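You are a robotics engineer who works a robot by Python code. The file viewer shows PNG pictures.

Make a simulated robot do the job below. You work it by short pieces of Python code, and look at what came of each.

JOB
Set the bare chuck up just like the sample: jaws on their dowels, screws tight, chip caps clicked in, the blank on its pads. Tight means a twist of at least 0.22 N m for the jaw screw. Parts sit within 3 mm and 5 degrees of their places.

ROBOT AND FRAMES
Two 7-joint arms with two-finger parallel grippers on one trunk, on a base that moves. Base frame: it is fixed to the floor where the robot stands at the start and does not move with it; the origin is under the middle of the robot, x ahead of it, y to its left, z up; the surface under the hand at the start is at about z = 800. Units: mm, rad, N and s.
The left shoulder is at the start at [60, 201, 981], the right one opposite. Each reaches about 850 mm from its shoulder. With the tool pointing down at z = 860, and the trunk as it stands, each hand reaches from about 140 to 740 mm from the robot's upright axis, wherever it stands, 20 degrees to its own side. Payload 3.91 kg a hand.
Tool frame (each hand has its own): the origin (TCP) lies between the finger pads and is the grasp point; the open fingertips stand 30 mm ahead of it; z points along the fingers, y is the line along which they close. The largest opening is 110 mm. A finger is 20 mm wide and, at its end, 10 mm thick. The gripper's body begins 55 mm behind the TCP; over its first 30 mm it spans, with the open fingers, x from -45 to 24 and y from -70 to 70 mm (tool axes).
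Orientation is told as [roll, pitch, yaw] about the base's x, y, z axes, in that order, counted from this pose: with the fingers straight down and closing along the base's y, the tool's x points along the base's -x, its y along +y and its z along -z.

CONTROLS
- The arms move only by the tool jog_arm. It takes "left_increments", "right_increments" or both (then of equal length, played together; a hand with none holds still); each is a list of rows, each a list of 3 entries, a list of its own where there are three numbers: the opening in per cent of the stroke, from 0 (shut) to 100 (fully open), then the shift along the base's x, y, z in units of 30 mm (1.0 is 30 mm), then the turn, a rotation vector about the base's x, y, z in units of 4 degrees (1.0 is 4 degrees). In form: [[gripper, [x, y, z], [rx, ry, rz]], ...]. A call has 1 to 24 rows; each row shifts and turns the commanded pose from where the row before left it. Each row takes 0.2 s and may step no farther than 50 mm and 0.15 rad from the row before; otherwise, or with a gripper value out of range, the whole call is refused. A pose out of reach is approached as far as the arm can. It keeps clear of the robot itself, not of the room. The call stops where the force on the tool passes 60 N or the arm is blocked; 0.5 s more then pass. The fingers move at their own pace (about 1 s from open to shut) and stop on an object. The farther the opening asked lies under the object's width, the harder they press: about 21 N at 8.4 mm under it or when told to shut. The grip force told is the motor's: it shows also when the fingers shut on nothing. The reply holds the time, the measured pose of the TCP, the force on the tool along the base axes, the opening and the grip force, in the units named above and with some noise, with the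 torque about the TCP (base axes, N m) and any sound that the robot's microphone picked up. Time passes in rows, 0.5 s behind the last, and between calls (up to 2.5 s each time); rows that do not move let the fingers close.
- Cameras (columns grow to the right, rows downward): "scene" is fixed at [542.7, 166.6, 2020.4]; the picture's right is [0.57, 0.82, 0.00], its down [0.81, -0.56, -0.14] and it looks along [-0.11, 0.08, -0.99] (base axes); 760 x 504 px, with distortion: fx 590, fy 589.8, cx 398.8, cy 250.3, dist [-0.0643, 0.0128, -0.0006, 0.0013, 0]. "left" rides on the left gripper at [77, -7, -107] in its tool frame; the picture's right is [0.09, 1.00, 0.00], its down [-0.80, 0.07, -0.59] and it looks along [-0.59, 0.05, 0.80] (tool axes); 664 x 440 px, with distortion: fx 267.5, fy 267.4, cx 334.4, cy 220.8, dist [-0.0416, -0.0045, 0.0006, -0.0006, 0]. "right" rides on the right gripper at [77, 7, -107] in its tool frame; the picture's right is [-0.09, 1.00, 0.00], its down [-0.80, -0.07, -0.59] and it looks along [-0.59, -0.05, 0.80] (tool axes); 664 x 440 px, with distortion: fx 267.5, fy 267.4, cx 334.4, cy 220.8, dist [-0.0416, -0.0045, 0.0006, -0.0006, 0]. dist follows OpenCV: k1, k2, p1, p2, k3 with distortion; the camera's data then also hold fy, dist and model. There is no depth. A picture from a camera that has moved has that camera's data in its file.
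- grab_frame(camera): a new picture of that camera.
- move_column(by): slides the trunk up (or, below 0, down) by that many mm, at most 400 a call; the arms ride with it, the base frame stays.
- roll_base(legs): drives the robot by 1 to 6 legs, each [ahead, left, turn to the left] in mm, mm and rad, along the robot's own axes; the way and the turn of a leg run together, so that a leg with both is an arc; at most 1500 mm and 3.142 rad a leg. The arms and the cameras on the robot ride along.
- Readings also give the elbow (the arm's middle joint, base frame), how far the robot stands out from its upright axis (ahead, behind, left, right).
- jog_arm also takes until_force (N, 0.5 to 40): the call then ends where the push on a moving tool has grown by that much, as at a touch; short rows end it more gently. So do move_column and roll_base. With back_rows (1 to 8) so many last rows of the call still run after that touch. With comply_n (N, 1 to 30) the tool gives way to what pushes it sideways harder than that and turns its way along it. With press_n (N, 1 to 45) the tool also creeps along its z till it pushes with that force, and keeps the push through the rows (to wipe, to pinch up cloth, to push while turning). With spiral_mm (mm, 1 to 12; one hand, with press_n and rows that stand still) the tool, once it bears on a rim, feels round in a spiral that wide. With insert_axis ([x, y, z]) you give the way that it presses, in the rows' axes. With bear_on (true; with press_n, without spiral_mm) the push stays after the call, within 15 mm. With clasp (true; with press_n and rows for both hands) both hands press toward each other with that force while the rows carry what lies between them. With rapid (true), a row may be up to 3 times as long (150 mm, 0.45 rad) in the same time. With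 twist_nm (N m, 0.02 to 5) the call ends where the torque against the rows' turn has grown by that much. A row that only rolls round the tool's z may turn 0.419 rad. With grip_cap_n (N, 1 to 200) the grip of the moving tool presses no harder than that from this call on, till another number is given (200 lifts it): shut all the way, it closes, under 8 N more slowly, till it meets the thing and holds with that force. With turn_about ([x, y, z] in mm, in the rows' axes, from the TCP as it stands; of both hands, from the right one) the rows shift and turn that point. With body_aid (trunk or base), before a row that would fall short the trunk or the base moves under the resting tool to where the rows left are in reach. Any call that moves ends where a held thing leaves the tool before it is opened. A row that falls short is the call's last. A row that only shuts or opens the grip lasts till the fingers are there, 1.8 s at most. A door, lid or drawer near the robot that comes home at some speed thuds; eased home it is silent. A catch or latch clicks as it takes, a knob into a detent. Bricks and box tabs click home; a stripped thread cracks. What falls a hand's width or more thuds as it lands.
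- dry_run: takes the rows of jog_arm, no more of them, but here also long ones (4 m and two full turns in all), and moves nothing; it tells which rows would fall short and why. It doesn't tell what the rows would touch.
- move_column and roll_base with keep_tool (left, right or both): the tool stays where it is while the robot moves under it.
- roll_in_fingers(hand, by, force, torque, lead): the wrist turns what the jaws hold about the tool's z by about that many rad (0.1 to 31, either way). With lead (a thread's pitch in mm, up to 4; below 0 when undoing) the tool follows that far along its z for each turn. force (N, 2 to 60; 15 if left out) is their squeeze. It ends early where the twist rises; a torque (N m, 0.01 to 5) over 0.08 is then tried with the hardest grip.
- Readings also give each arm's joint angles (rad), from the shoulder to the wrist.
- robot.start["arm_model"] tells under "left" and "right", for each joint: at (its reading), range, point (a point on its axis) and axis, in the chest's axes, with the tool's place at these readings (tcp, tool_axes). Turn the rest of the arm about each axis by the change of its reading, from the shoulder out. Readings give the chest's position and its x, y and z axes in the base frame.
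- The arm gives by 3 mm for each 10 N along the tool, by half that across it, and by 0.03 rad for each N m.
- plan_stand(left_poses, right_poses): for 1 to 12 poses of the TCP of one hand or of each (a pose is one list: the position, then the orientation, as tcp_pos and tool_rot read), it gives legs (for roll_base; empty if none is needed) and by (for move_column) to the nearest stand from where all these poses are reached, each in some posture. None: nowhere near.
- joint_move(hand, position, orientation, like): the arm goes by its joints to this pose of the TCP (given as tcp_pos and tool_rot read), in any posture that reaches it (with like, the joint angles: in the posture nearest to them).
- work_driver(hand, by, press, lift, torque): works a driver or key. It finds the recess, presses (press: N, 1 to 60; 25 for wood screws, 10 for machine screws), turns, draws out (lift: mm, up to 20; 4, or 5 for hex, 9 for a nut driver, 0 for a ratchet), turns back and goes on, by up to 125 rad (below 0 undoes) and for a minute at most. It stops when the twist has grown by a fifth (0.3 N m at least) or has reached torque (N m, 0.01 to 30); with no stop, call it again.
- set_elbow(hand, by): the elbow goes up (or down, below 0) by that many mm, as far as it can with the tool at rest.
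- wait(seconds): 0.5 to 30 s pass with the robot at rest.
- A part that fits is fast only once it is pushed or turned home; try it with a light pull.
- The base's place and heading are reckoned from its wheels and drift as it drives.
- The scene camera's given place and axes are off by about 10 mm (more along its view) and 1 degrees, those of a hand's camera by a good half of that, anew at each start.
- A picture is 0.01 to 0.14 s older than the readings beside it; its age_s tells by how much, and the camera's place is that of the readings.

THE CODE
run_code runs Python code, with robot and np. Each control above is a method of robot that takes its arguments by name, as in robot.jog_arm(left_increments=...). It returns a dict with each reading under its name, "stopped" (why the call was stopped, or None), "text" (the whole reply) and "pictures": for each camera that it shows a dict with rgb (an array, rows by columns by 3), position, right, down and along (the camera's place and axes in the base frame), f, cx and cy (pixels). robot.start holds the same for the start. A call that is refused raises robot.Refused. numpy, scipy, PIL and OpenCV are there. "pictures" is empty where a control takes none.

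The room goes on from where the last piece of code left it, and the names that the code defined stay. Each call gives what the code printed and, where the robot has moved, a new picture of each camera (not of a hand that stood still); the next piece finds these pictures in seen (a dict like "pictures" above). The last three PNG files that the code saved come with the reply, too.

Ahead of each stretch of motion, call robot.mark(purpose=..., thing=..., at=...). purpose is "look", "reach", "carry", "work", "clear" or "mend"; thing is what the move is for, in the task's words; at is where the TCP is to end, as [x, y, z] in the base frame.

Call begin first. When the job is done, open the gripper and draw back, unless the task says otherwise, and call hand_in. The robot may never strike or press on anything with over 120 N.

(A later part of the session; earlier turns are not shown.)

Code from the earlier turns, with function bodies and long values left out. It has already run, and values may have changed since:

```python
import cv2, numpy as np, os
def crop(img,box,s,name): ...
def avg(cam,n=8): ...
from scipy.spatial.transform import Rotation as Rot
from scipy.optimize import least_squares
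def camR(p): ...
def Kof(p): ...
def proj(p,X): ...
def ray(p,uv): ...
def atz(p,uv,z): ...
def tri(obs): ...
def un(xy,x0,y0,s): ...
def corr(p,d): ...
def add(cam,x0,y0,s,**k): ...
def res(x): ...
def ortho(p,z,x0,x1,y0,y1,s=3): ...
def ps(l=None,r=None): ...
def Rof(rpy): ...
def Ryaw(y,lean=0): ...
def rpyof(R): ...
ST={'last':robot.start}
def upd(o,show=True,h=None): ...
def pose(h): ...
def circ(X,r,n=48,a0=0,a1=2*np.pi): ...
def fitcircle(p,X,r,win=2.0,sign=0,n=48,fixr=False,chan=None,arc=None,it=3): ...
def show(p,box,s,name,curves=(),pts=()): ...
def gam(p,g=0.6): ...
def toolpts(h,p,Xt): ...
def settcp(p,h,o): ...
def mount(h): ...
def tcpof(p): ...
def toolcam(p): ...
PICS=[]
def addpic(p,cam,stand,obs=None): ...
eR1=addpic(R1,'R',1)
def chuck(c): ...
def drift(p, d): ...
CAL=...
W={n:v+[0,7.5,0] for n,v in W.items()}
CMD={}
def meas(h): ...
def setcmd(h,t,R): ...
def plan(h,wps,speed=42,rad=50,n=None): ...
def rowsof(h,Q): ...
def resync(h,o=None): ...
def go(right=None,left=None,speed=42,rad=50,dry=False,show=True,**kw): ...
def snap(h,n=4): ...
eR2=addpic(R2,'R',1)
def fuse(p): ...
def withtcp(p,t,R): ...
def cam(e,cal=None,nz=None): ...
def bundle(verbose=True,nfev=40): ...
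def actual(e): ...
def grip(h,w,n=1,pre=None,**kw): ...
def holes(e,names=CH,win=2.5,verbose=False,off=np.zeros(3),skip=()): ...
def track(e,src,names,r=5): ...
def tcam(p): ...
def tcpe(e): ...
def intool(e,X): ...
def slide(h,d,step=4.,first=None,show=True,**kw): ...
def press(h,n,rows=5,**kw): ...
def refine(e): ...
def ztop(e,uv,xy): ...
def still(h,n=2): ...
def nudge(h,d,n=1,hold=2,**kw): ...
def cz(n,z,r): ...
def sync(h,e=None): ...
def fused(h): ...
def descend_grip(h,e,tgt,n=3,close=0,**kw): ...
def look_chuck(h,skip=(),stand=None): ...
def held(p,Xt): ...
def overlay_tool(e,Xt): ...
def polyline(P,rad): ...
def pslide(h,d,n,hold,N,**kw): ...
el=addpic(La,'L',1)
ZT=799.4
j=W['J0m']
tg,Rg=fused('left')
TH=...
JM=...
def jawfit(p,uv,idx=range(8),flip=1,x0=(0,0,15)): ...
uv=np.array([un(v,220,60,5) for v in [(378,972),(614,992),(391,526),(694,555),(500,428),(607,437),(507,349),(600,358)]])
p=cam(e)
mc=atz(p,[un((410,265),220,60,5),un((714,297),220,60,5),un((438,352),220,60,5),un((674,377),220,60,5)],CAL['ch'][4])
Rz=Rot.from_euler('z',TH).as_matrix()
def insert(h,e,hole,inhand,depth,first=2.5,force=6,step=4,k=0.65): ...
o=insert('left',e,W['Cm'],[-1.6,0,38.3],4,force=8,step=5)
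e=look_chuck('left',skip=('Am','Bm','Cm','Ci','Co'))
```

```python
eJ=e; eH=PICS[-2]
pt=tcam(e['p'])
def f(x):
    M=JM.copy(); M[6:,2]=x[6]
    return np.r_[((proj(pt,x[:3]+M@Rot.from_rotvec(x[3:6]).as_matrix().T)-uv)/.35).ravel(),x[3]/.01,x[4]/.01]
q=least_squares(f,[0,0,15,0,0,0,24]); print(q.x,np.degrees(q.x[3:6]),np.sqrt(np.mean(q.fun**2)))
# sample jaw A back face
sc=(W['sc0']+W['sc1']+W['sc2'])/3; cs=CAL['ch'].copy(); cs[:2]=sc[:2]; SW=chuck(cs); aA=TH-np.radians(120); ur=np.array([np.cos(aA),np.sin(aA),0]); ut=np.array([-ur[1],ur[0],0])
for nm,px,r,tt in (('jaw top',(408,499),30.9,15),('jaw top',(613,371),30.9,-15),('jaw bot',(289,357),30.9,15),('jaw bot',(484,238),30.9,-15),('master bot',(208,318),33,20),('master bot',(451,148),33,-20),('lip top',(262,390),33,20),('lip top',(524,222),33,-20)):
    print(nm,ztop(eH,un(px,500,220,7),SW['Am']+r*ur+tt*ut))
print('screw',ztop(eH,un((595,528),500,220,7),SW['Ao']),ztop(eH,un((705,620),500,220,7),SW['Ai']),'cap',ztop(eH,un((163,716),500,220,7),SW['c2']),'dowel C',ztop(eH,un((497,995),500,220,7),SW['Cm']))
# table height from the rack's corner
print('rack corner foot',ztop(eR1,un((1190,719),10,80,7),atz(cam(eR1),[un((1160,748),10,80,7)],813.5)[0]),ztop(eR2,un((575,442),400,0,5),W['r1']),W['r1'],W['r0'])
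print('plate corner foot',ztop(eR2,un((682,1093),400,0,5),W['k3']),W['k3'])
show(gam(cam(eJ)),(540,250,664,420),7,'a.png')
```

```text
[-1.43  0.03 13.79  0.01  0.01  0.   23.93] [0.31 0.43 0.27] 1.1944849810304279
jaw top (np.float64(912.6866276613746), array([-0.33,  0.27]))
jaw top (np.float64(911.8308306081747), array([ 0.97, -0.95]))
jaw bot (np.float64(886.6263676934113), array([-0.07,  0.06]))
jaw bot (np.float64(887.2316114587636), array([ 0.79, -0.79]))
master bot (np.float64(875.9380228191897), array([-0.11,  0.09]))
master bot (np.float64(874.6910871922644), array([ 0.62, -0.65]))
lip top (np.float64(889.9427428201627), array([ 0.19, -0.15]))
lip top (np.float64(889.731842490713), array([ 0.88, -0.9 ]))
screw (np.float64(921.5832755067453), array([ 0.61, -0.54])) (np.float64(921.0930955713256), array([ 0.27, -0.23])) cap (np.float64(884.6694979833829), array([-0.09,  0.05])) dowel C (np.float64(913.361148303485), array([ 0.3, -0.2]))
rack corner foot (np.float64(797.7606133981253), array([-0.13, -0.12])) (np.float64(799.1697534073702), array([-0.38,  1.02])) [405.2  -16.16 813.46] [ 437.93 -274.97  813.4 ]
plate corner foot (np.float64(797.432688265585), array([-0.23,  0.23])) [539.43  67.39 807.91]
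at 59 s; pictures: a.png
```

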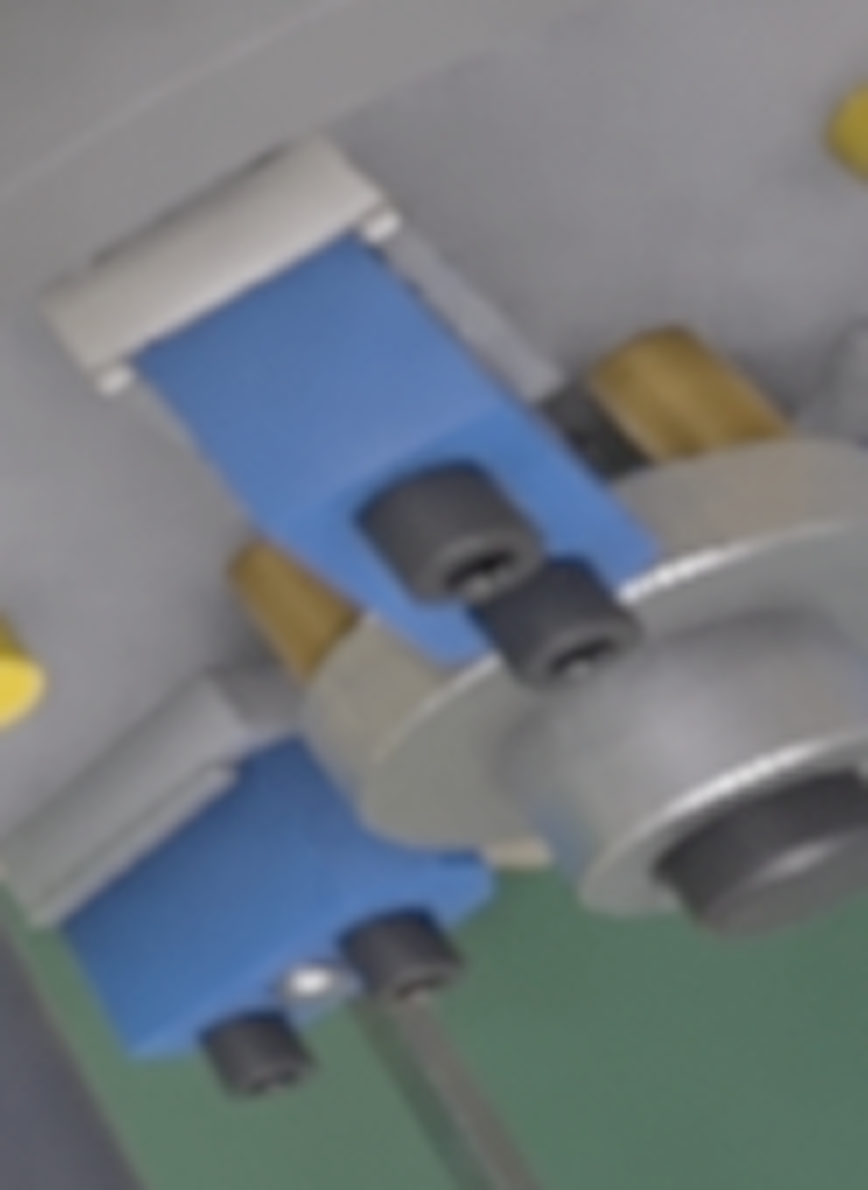

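```python
ZT=797.6
robot.mark(purpose='clear',thing='first jaw',at=[*W['Cm'][:2],985.])
o=grip('left',44)
sync('left'); t=CMD['left']['t']; j=W['J1m']; v=W['J1i']-W['J1o']; yJ=np.arctan2(v[1],v[0])
robot.mark(purpose='reach',thing='second jaw',at=[j[0],j[1],838.])
go(left=[(t[0],t[1],1000),(380,400,985,(TH+yJ)/2),(j[0],j[1],935,yJ),(j[0],j[1],868)],rad=60)
La=snap('left',8); el=addpic(La,'L',1); print(intool(el,j))
def jawholes(e,k,z=823.3):
    p=cam(e); P={}
    for s,r in (('i',5.6),('m',6.5),('o',5.5)):
        f=fitcircle(p,[*W[k+s][:2],z],r,sign=1,win=3.5); 
        if f: P[s]=f['X']; print('   ',s,intool(e,f['X']),'r %.2f rms %.2f n %.2f'%(f['r'],f['rms'],f['n']))
    v=P['i']-P['o']; c=(P['i']+P['m']+P['o'])/3; print('   centre',c,'dir',np.degrees(np.arctan2(v[1],v[0])),'len',np.linalg.norm(v)); return c,np.arctan2(v[1],v[0]),P
c,yy,P=jawholes(el,'J1')
show(cam(el),(220,60,440,280),5,'a.png',curves=[circ(P[s],5.6) for s in P])
```

```text
t=59.4 stopped: None ["left joints allow a turn about the tool's z of: [4.189, -2.618]"]
   left [471.2 193.7 926. ] [0.17 0.17 6.99] F [0.6, 0.4, 0.3] T [0.02, -0.01, 0.04] w 43.9 g 0.0 q [-0.61  1.05  0.22  1.02 -0.46  1.36  0.92]
t=62.9 stopped: None ["left joints allow a turn about the tool's z of: [4.712, -2.967]"]
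   left [296.6 583.1 868. ] [ 0.11 -0.23 82.33] F [0.2, 0.2, -0.1] T [-0.01, -0.03, 0.0] w 43.9 g 0.2 q [-0.14  0.24 -0.26  2.12 -0.42  0.79  1.51]
   meas-cmd [ 1.27 -1.48  0.  ] [0.24 0.08 0.08]
   cam-cmd [ 3.33 -2.89 -0.31] [0.36 0.05 0.12]
[-1.64  2.49 44.08]
    i [-20.29   2.75  44.65] r 5.43 rms 0.17 n 0.96
    m [-1.35  2.85 44.56] r 6.47 rms 0.26 n 1.00
    o [17.49  2.88 44.46] r 5.65 rms 0.39 n 1.00
   centre [294.96 584.38 823.3 ] dir 82.166435332101 len 37.77796749505859
at 63 s; pictures: scene, left, a.png
```

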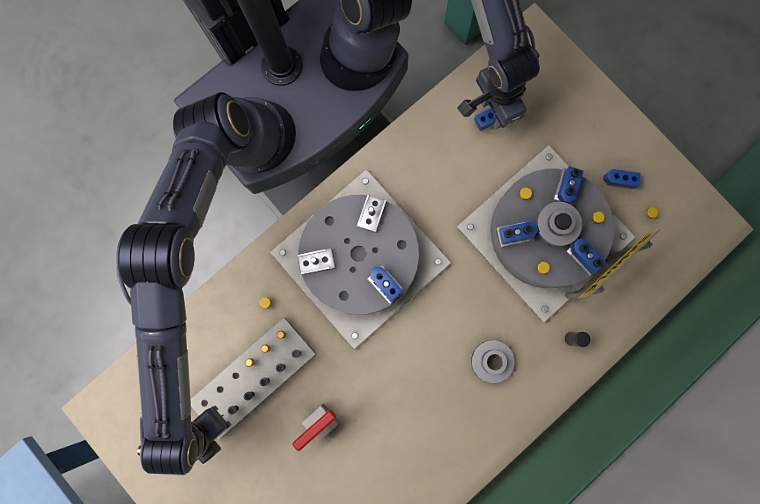

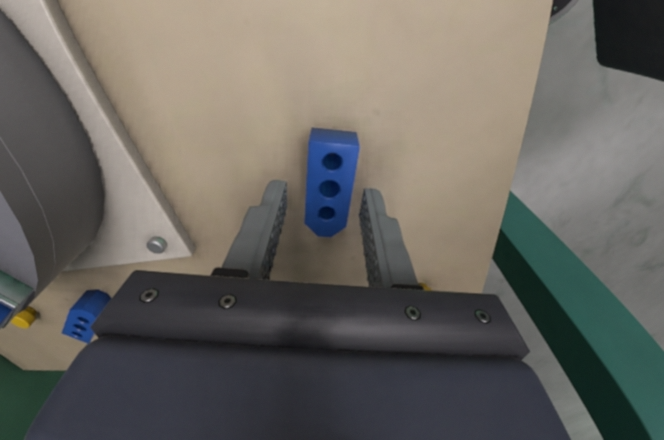

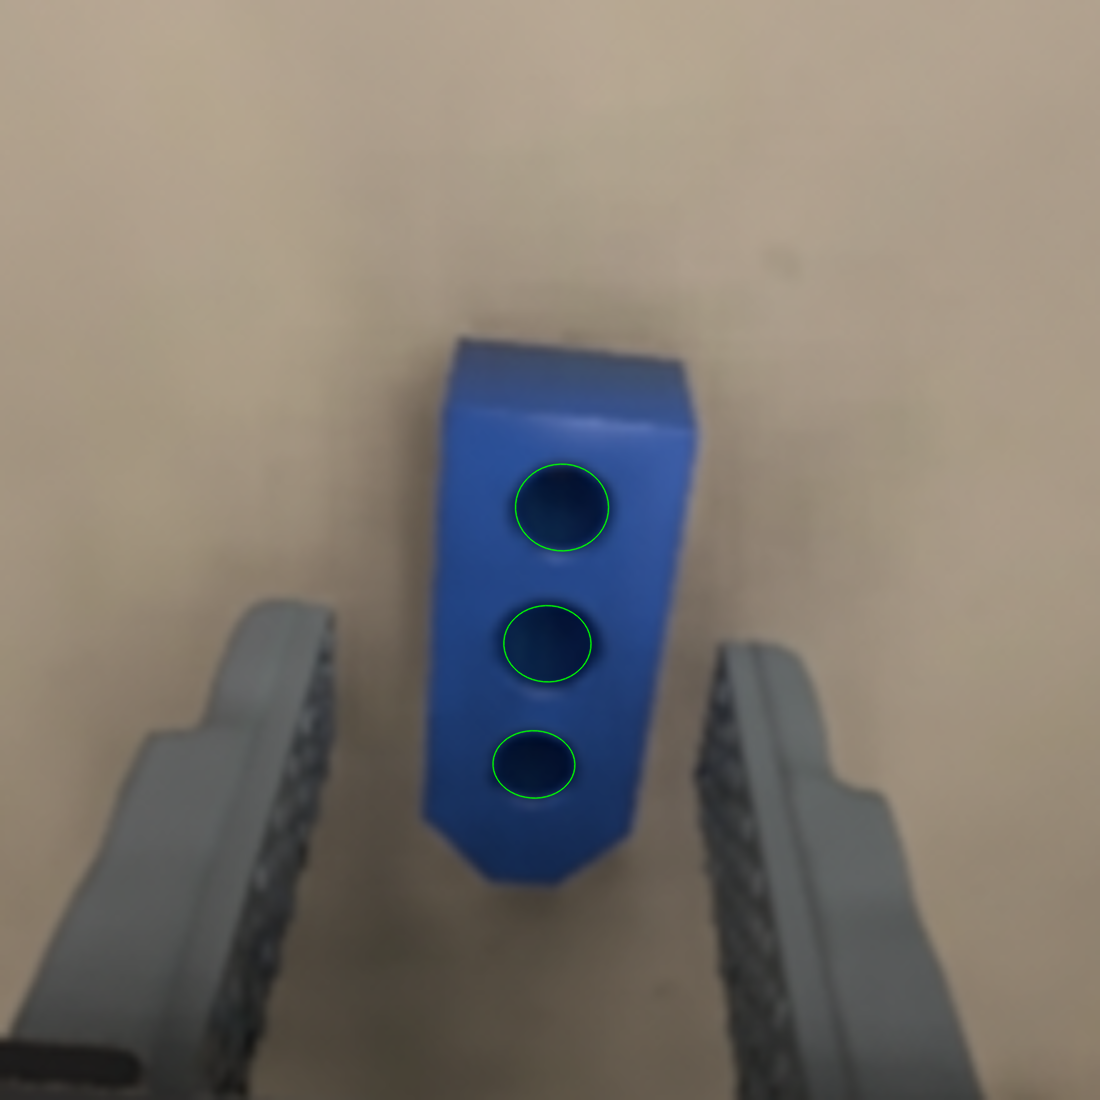

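```python
def soft(h,e,tgt,k=0.65):
    t,R=tcpe(e); err=t-CMD[h]['t']; a=np.array(tgt,float); a[:2]+=(1-k)*np.clip(err[:2],-2,2); return a
o=descend_grip('left',el,soft('left',el,[c[0],c[1],838.3]))
tg,Rg=fused('left'); ih=(c-tg)@Rg; print('in hand',ih)
if 27<o['left_gripper_width']<31:
    t=CMD['left']['t']; a=W['Am']; yA=TH+np.radians(60); b=a-Ryaw(yA)@[ih[0],0,0]
    robot.mark(purpose='carry',thing='second jaw',at=[*a[:2],926.])
    go(left=[(t[0],t[1],925),(325,400,1010),(b[0],b[1],1020,yA),(b[0],b[1],962)],rad=60)
    e=look_chuck('left',skip=('Am','Bm','Cm','Ci','Co','Ai','Ao'))
    print('dowel in tool',intool(e,[*a[:2],913.5]))
    show(cam(e),(220,60,440,280),5,'a.png',curves=[overlay_tool(e,circ([x+ih[0],0,ih[2]],r)) for x,r in ((0,6.5),(19,5.5),(-19,5.5))])
```

```text
t=64.9 stopped: None ["left joints allow a turn about the tool's z of: [4.887, -2.967]"]
   left [294.4 585.8 837.2] [-0.23 -0.17 82.22] F [-0.1, 1.0, 0.7] T [0.05, 0.01, 0.02] w 29.6 g 21.2 q [-0.1   0.31 -0.28  2.16 -0.43  0.67  1.5 ]
in hand [ 0.53 -0.72 14.61]
t=69.4 stopped: None ["left joints allow a turn about the tool's z of: [5.585, -1.396]"]
   left [357.9 103.2 962.3] [-0.23 -0.34 67.38] F [-0.5, 0.0, -1.1] T [0.02, 0.02, 0.01] w 29.6 g 20.8 q [-0.9   0.98  0.15  1.13 -0.33  1.35  2.2 ]
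   meas-cmd [ 0.88 -2.01  0.3 ] [ 0.23 -0.34  0.27]
   cam-cmd [ 0.4  -2.88  1.46] [ 0.26 -0.29  0.21]
    ['c0', 'c2']
   tcp by picture [358.64 102.43 962.72] [-0.2  -0.35 67.33] nz [ 0.98 -0.34 -0.16] n 2 rms 0.08
dowel in tool [-1.13  2.74 49.21]
at 69 s; pictures: scene, left, a.png
```

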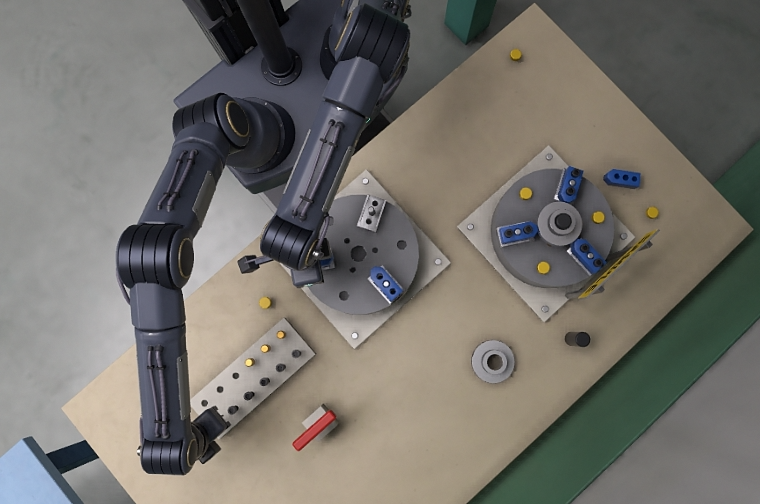

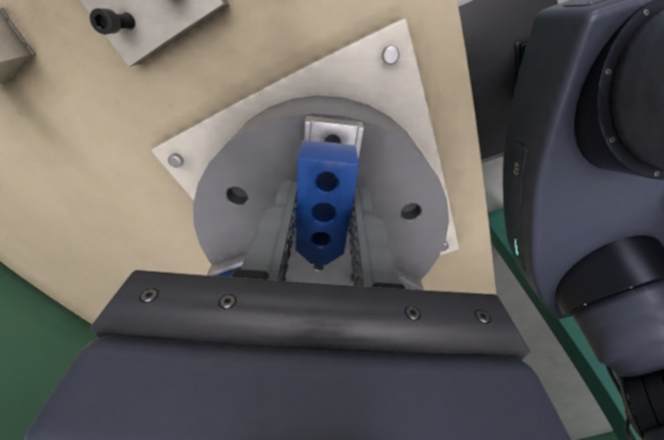

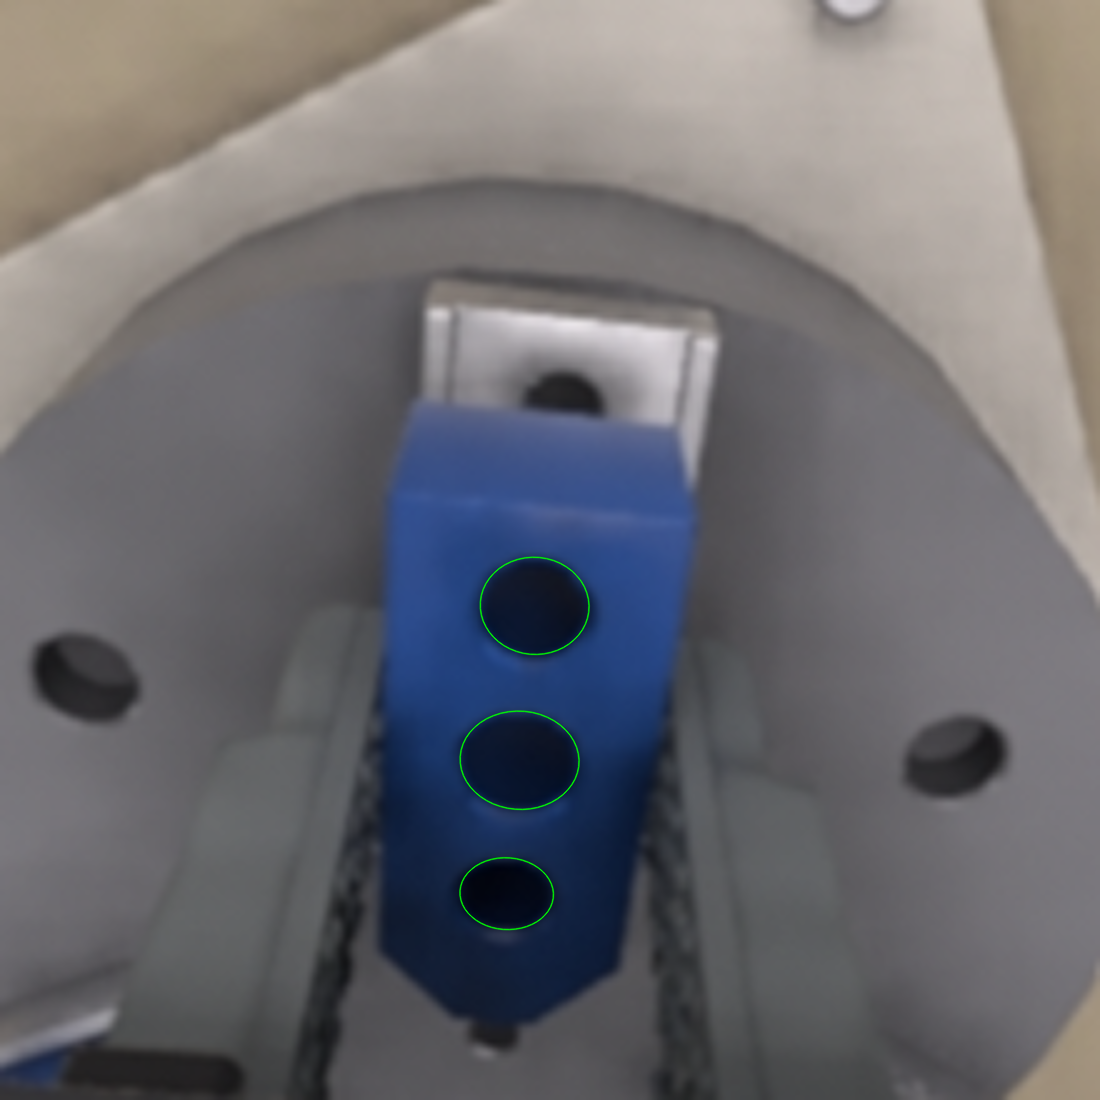

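```python
o=insert('left',e,W['Am'],[0.4,0,40.4],4,force=8,step=5)
e=look_chuck('left',skip=('Am','Bm','Cm','Ci','Co','Ai','Ao'))
show(cam(e),(220,60,440,280),5,'a.png',curves=[circ([*W['Am'][:2],913.5],6)])
```

```text
shift [ -1.89   2.5  -37.14] track err [ 1.62 -2.79  0.72] -> [ -1.33   1.8  -37.14]
t=71.8 stopped: stopped in row 9 (left hand): the force on the tool changed by as much as was asked; the commanded pose now lies on the row's line, as far along as the tool got ["left joints allow a turn about the tool's z of: [5.585, -1.396]", "stopped in row 9 (left hand): the force on the tool changed by as much as was asked; the commanded pose now lies on the row's line, as far along as the tool got"]
   left [355.3 104.8 929. ] [-0.34 -0.34 67.38] F [1.1, 0.4, -1.9] T [-0.04, -0.04, -0.02] w 29.6 g 21.4 q [-0.88  1.    0.17  1.21 -0.35  1.26  2.22]
   cam-cmd [0.83 1.25 0.8 ] [0.   0.08 0.05]
    ['c0', 'c2']
   tcp by picture [356.21 105.03 928.26] [-0.27 -0.32 67.33] nz [ 0.49 -0.4  -1.13] n 2 rms 0.30
at 72 s; pictures: scene, left, a.png
```

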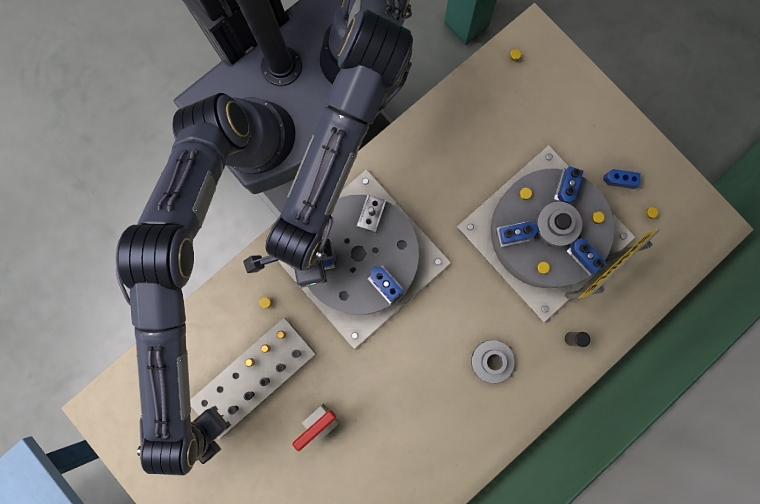

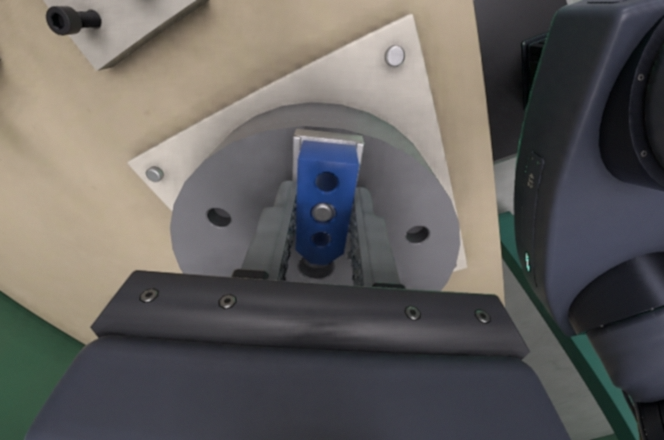

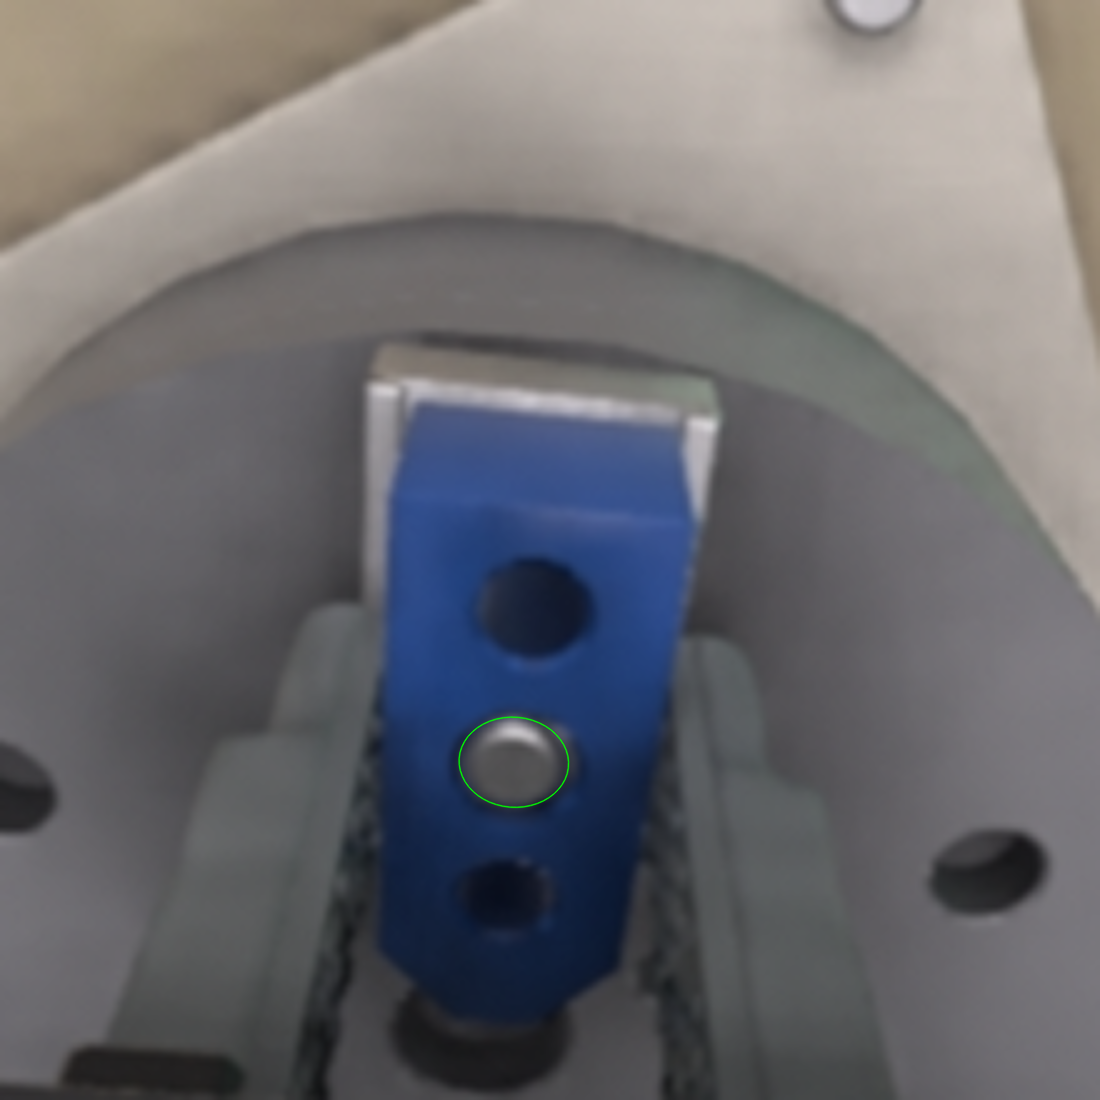

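```python
d=Ryaw(yA)@[0,-1.0,0]
o=pslide('left',d,2,5,8)
e=look_chuck('left',skip=('Am','Bm','Cm','Ci','Co','Ai','Ao'))
show(cam(e),(260,100,400,280),6,'a.png',curves=[circ([*W['Am'][:2],913.5],6)])
```

```text
t=73.5 stopped: None ["left joints allow a turn about the tool's z of: [5.585, -1.396]"]
   left [355.7 105.2 925.4] [-0.23 -0.34 67.38] F [-2.0, 0.6, 6.2] T [-0.08, 0.09, -0.06] w 29.6 g 20.6 q [-0.88  1.    0.17  1.21 -0.35  1.26  2.22]
   cam-cmd [0.44 0.24 1.1 ] [-0.01  0.06 -0.09]
    ['c0', 'c2']
   tcp by picture [356.21 104.38 925.86] [-0.19 -0.32 67.3 ] nz [ 0.29 -0.94 -0.08] n 2 rms 0.15
at 73 s; pictures: scene, a.png
```

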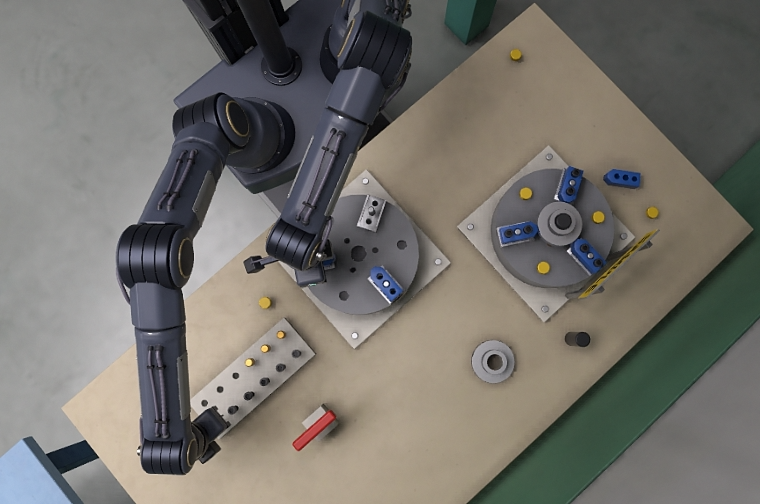

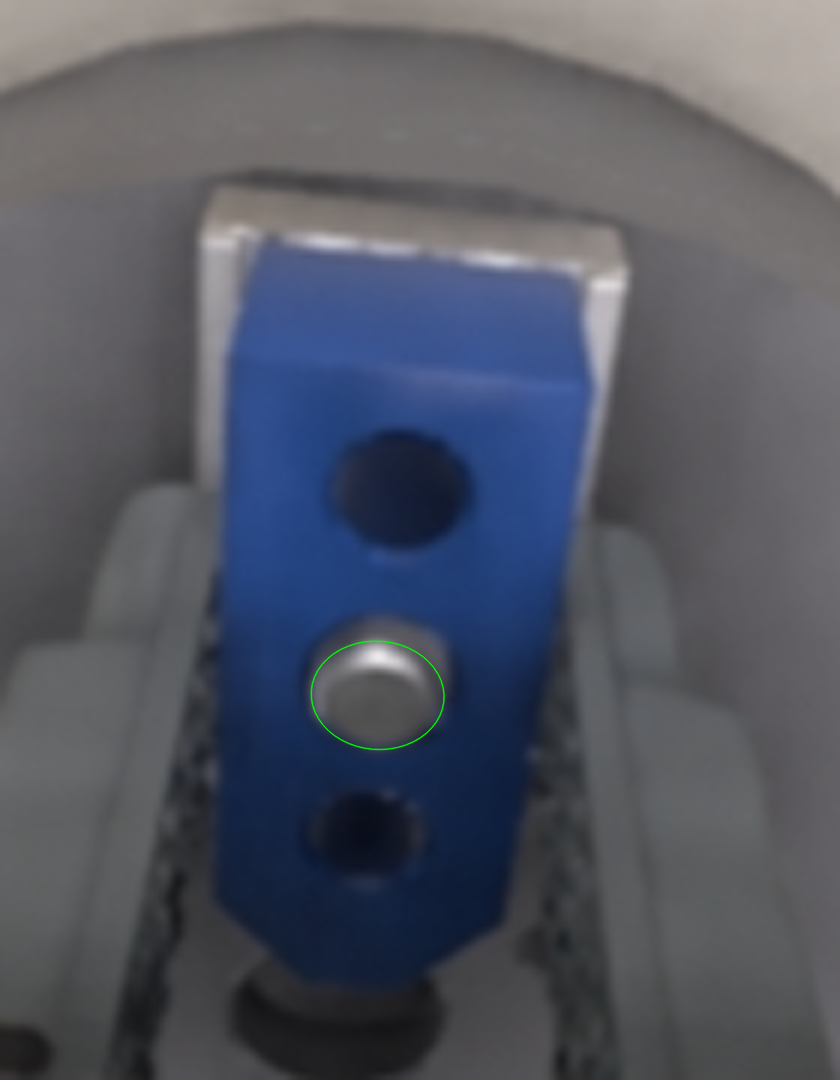

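```python
robot.mark(purpose='clear',thing='second jaw',at=[*W['Am'][:2],985.])
o=grip('left',44,pre=[0,0,2])
sync('left'); t=CMD['left']['t']; j=W['J2m']; v=W['J2i']-W['J2o']; yJ=np.arctan2(v[1],v[0])+np.pi
wl=[(t[0],t[1],1005),(400,520,1020,np.radians(57)),(j[0],j[1],985,yJ),(j[0],j[1],872)]
go(left=wl,rad=80,dry=True)
```

```text
t=74.1 stopped: None ["left joints allow a turn about the tool's z of: [5.585, -1.396]"]
   left [357.4 104.8 924.8] [-0.17 -0.34 67.38] F [0.1, -0.1, 0.6] T [0.0, -0.02, 0.0] w 43.9 g 0.1 q [-0.88  1.    0.16  1.21 -0.35  1.26  2.22]
22 rows; every row is in reach
at 74 s; pictures: scene, left
```

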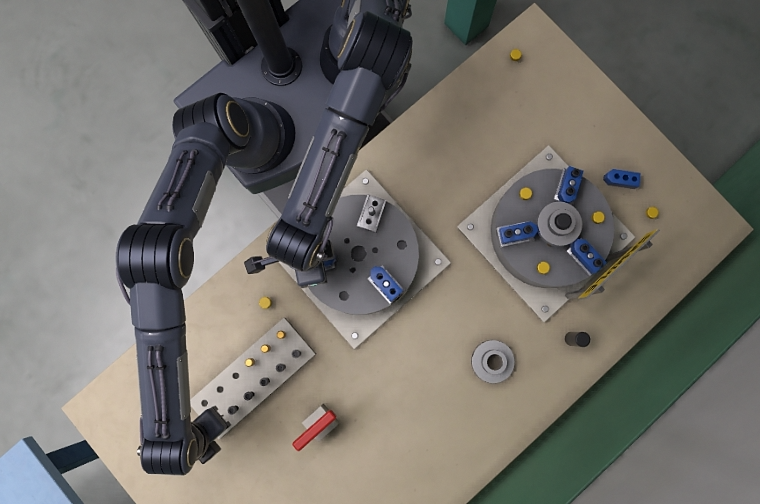

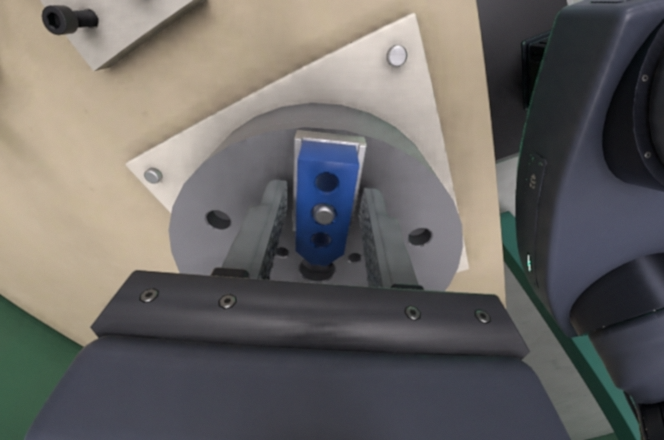

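```python
Sx=cam(PICS[0]); U=np.array([np.cos(TH),np.sin(TH),0]); V=np.array([-np.sin(TH),np.cos(TH),0])
pb=tri([(Sx,un((585,803),450,135,5)),(cam(PICS[1]),un((848,960),390,0,4))]); print('post foot',pb,pb@U,pb@V,'sample',sc@U,sc@V)
def atu(p,uv,u):
    v=ray(p,uv)[0]; s=(u-p['position']@U)/(v@U); return p['position']+s*v
for u in (755,760,765):
    print(u,[atu(Sx,un(a,450,135,5),u) for a in ((652,820),(1047,475),(643,815),(1025,472))], atu(cam(eH),(637,413),u))
print('table',[(a@U,a@V) for a in atz(Sx,[(62,408),(535,3),(753,229)],ZT)])
print('post',atz(Sx,[un((818,271),455,300,7)],ZT),[atz(Sx,[un((897,276),455,300,7)],z) for z in (865,875,885)])
print('robot',ST['last']['robot x, y, heading'],ST['last']['chest position'])
```

```text
post foot [699.53 491.68 811.77] 754.9842184151978 401.3617201215119 sample 628.7393963776426 463.39707505031146
755 [array([702.07, 471.45, 951.02]), array([679.21, 654.79, 989.33]), array([701.52, 475.86, 929.48]), array([677.85, 665.73, 952.71])] [679.4  653.28 967.39]
760 [array([706.06, 479.85, 921.38]), array([682.58, 668.23, 960.74]), array([705.49, 484.39, 899.25]), array([681.18, 679.46, 923.12])] [683.57 660.23 965.94]
765 [array([710.05, 488.26, 891.74]), array([685.94, 681.66, 932.15]), array([709.47, 492.93, 869.02]), array([684.5 , 693.19, 893.52])] [687.75 667.18 964.5 ]
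table [(np.float64(233.2268946672694), np.float64(-544.2247543860574)), (np.float64(232.6130326540958), np.float64(811.181506137681)), (np.float64(926.2172632759298), np.float64(810.1987243992992))]
post [[779.   450.86 797.6 ]] [array([[780.81, 452.87, 865.  ]]), array([[778.88, 450.41, 875.  ]]), array([[776.96, 447.94, 885.  ]])]
robot [-32.7, 279.9, 0.107] [-27.7, 278.6, 982.3]
at 74 s; pictures: none, as the robot has not moved
```

```python
robot.mark(purpose='reach',thing='third jaw',at=[j[0],j[1],838.])
go(left=wl,rad=80)
La=snap('left',8); el=addpic(La,'L',1); print(intool(el,j))
c,yy,P=jawholes(el,'J2')
show(cam(el),(220,60,440,280),5,'a.png',curves=[circ(P[s],5.6) for s in P])
```

```text
t=79.1 stopped: None ["left joints allow a turn about the tool's z of: [3.665, -2.618]"]
   left [567.4 743.8 869.4] [-0.11  0.11 47.33] F [-0.5, 0.0, -0.5] T [-0.02, 0.01, 0.01] w 43.9 g 0.1 q [ 0.25  1.03 -0.02  0.59 -0.32  1.43  0.49]
   meas-cmd [-0.52  1.88 -2.6 ] [-0.16 -0.01 -0.12]
   cam-cmd [-0.84  1.78 -0.99] [-0.16  0.02 -0.1 ]
[ 0.79 -1.66 45.76]
    i [18.93 -1.53 46.95] r 5.66 rms 0.24 n 1.00
    m [-0.01 -1.71 46.91] r 6.54 rms 0.22 n 1.00
    o [-18.97  -1.94  46.87] r 5.47 rms 0.18 n 1.00
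   centre [568.51 742.46 823.3 ] dir -133.28372966614685 len 37.90208772494344
at 79 s; pictures: scene, left, a.png
```

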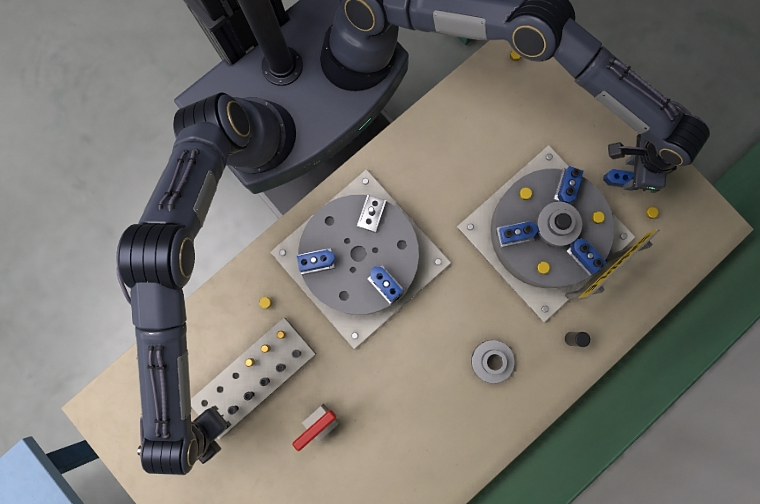

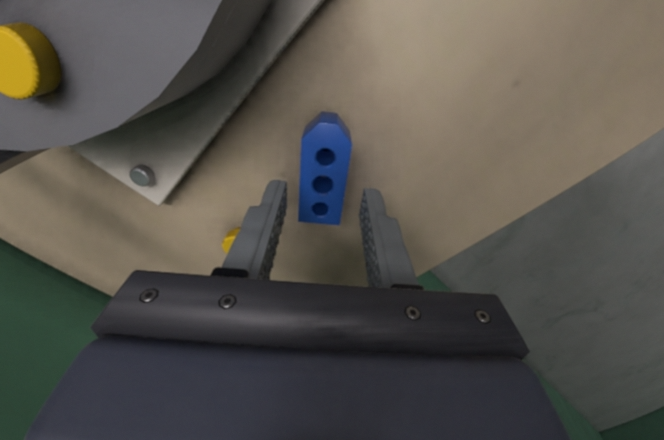

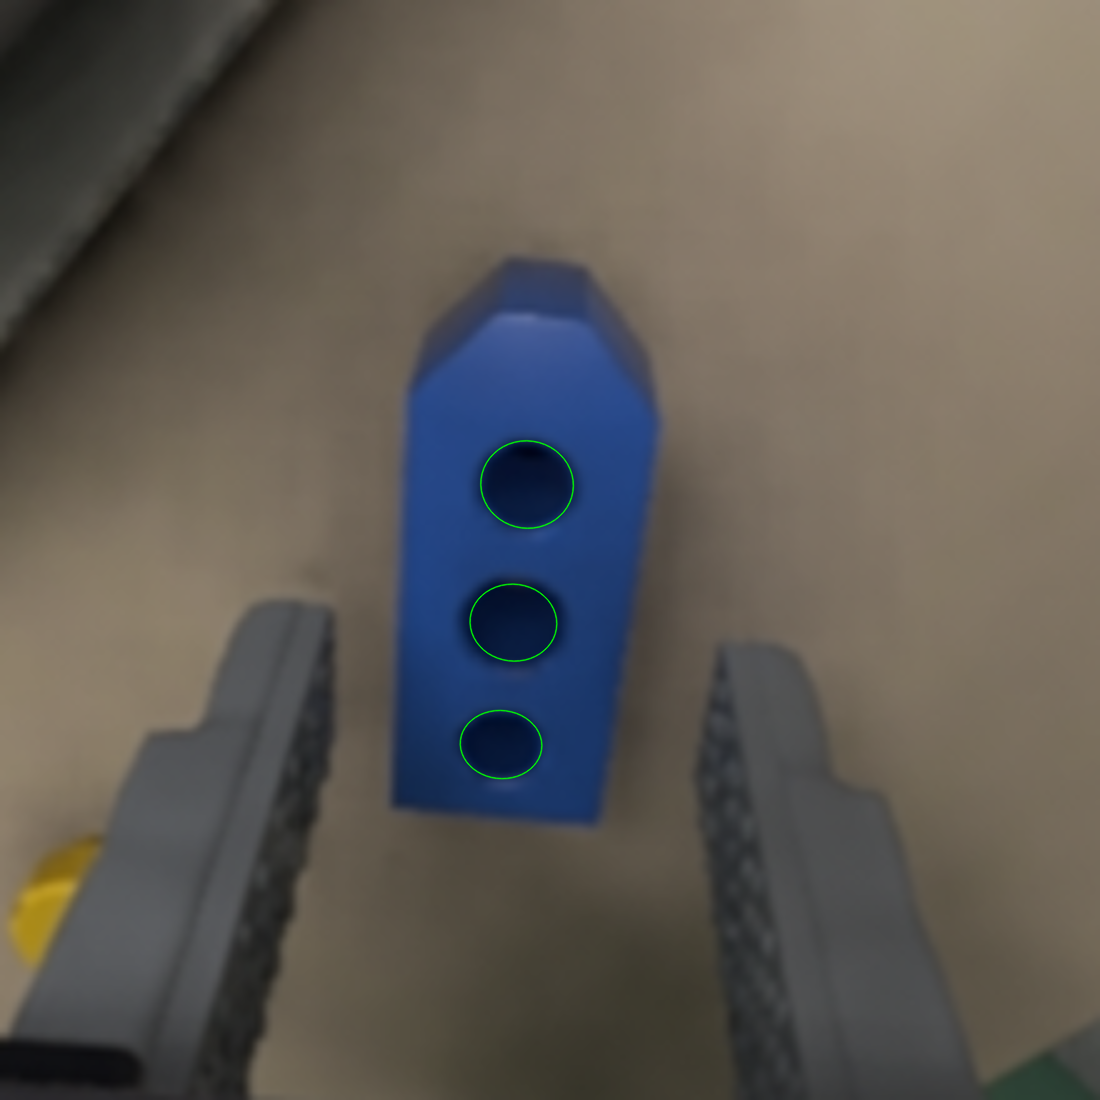

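```python
o=descend_grip('left',el,soft('left',el,[c[0],c[1],838.3]))
tg,Rg=fused('left'); ih=(c-tg)@Rg; print('in hand',ih)
t=CMD['left']['t']; a=W['Bm']; yB=TH+np.radians(120); b=a-Ryaw(yB)@[ih[0],0,0]
wl=[(t[0],t[1],985),(410,560,1020,np.radians(85)),(b[0],b[1],1020,yB),(b[0],b[1],962)]
go(left=wl,rad=70,dry=True)
```

```text
t=81.5 stopped: None ["left joints allow a turn about the tool's z of: [3.665, -2.618]"]
   left [567.5 741.2 838.8] [ 0.    0.29 47.38] F [0.0, 0.6, 0.2] T [-0.01, -0.01, -0.01] w 29.6 g 21.7 q [ 0.27  1.06  0.02  0.64 -0.36  1.37  0.52]
in hand [-1.39  0.07 15.72]
20 rows; every row is in reach
at 82 s; pictures: scene, left
```

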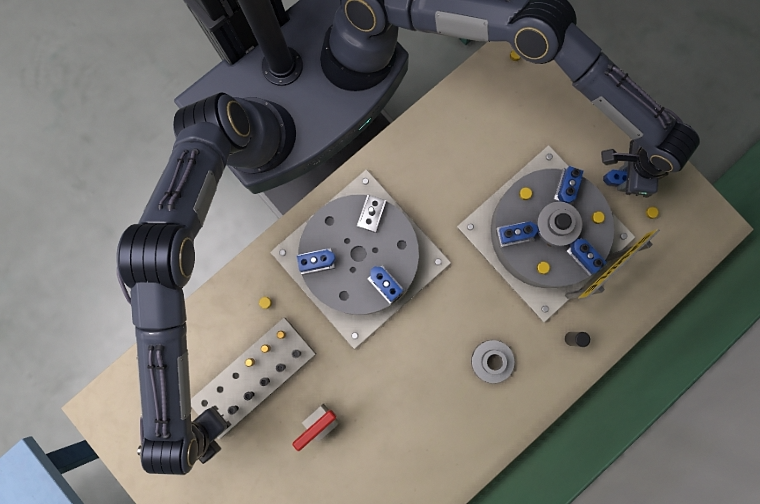

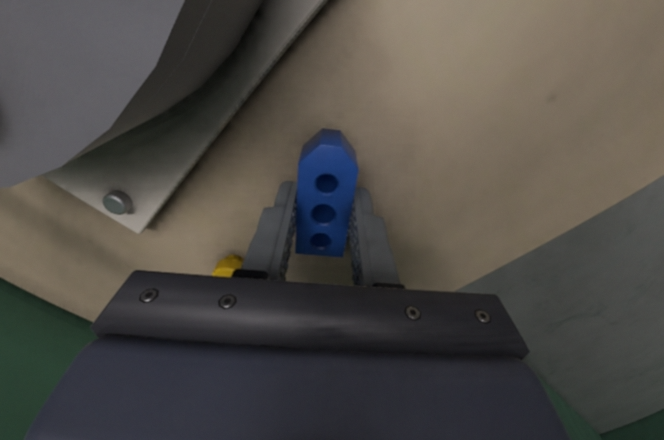

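```python
robot.mark(purpose='carry',thing='third jaw',at=[*a[:2],926.])
go(left=wl,rad=70)
e=look_chuck('left',skip=('Am','Bm','Cm','Ci','Co','Ai','Ao','Bi','Bo'))
print('dowel in tool',intool(e,[*a[:2],913.5]))
pt=tcam(e['p'])
for x,r in ((19,5.6),(0,6.5),(-19,5.5)):
    q=dict(pt); f=fitcircle(pt,[ih[0]+x,0,ih[2]],r,sign=1); print(f['X'],f['r'],f['rms'])
show(cam(e),(220,60,440,280),5,'a.png',curves=[overlay_tool(e,circ([x+ih[0],0,ih[2]],r)) for x,r in ((0,6.5),(19,5.5),(-19,5.5))])
```

```text
t=86.0 stopped: None ["left joints allow a turn about the tool's z of: [6.283, -1.047]"]
   left [337.5 248.8 962.6] [  0.23   0.29 126.85] F [-0.2, -0.8, -1.9] T [0.0, 0.01, -0.02] w 29.6 g 20.7 q [-0.98  0.62 -0.23  1.63 -0.12  1.15  2.94]
   meas-cmd [-1.95 -0.81  0.6 ] [-0.37  0.01 -0.25]
   cam-cmd [-0.14 -1.75  1.48] [-0.17  0.06 -0.25]
    ['p1', 'c0', 'c1']
   tcp by picture [340.51 247.9  962.43] [  0.21   0.2  126.84] nz [ 2.1  -0.43 -0.61] n 3 rms 0.69
dowel in tool [-3.56 -0.35 48.92]
[17.78  0.21 15.72] 5.604243869537735 0.3234113461115528
[-1.36  0.11 15.72] 6.443938273011368 0.3342135801853468
[-20.35   0.05  15.72] 5.571631146502177 0.3762797041356824
at 86 s; pictures: scene, left, a.png
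```

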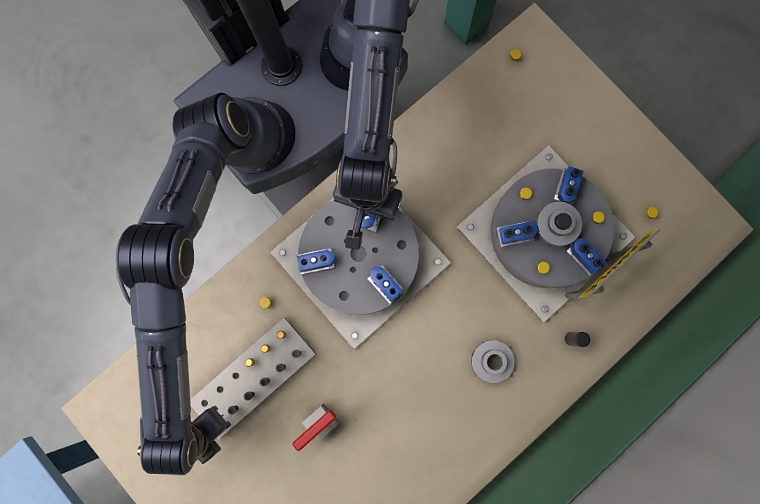

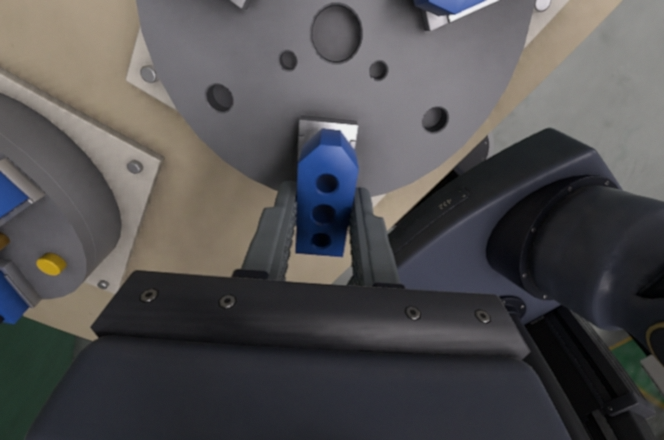

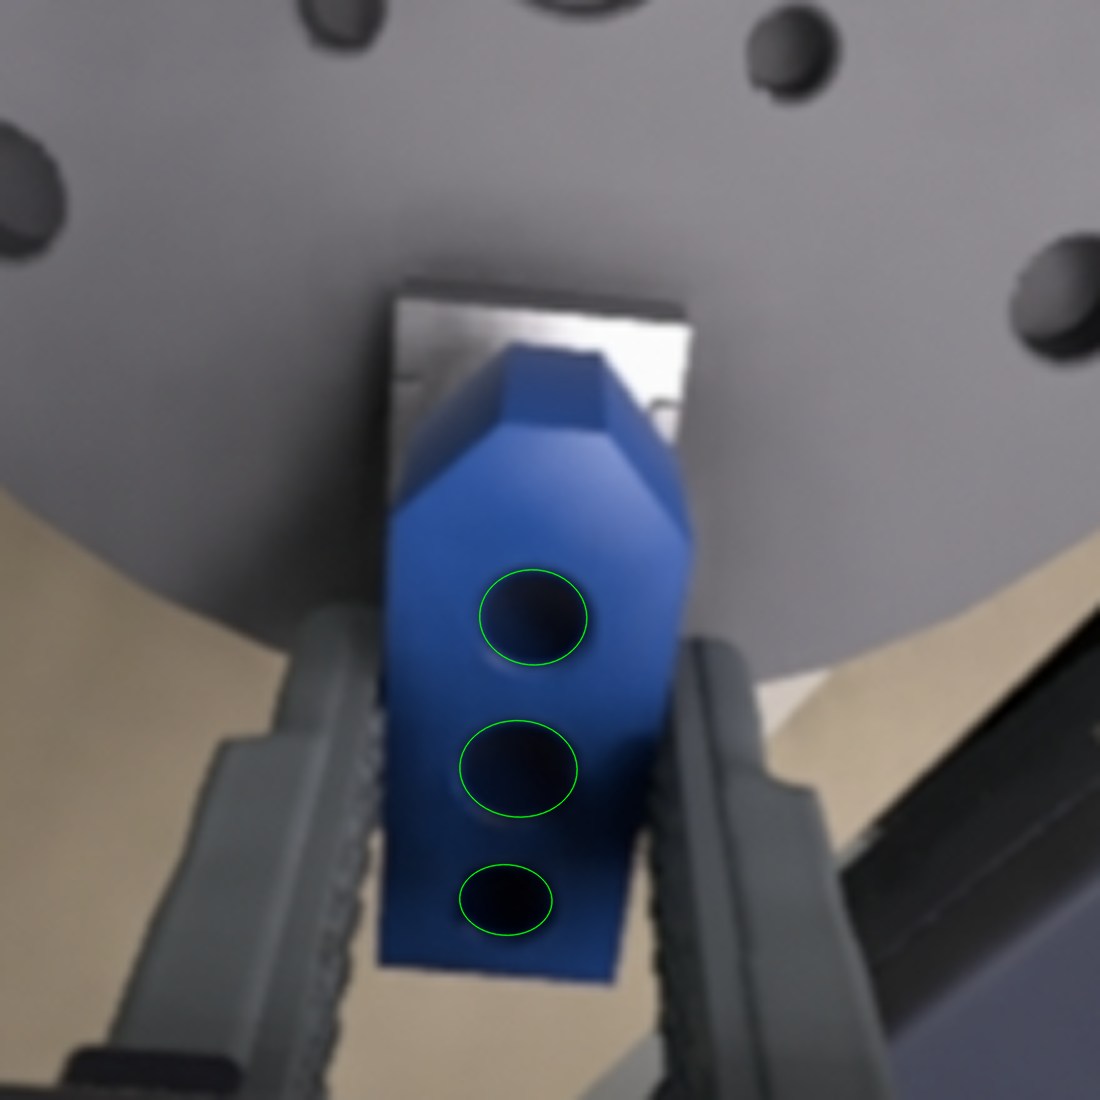

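```python
o=insert('left',e,W['Bm'],[-1.3,0.1,41.4],4,force=8,step=5,k=0.75)
e=look_chuck('left',skip=('Am','Bm','Cm','Ci','Co','Ai','Ao','Bi','Bo'))
show(cam(e),(260,100,400,280),6,'a.png',curves=[circ([*W['Bm'][:2],913.5],6)])
```

```text
shift [ -1.     2.04 -35.86] track err [ 1.05 -1.71  0.43] -> [ -0.74   1.62 -35.86]
t=88.6 stopped: stopped in row 9 (left hand): the force on the tool changed by as much as was asked; the commanded pose now lies on the row's line, as far along as the tool got ["left joints allow a turn about the tool's z of: [6.283, -1.047]", "stopped in row 9 (left hand): the force on the tool changed by as much as was asked; the commanded pose now lies on the row's line, as far along as the tool got"]
   left [338.6 251.5 926.2] [  0.23   0.34 126.85] F [0.7, -0.4, -0.8] T [-0.01, 0.03, 0.0] w 29.6 g 20.7 q [-1.1   0.69 -0.43  1.7   0.02  1.03  2.82]
   cam-cmd [-1.11 -2.02  1.04] [0.1  0.08 0.02]
    ['p1', 'c0', 'c1']
   tcp by picture [340.02 249.7  926.75] [  0.27   0.29 126.84] nz [ 1.97 -0.79  0.03] n 3 rms 0.73
at 89 s; pictures: scene, left, a.png
```

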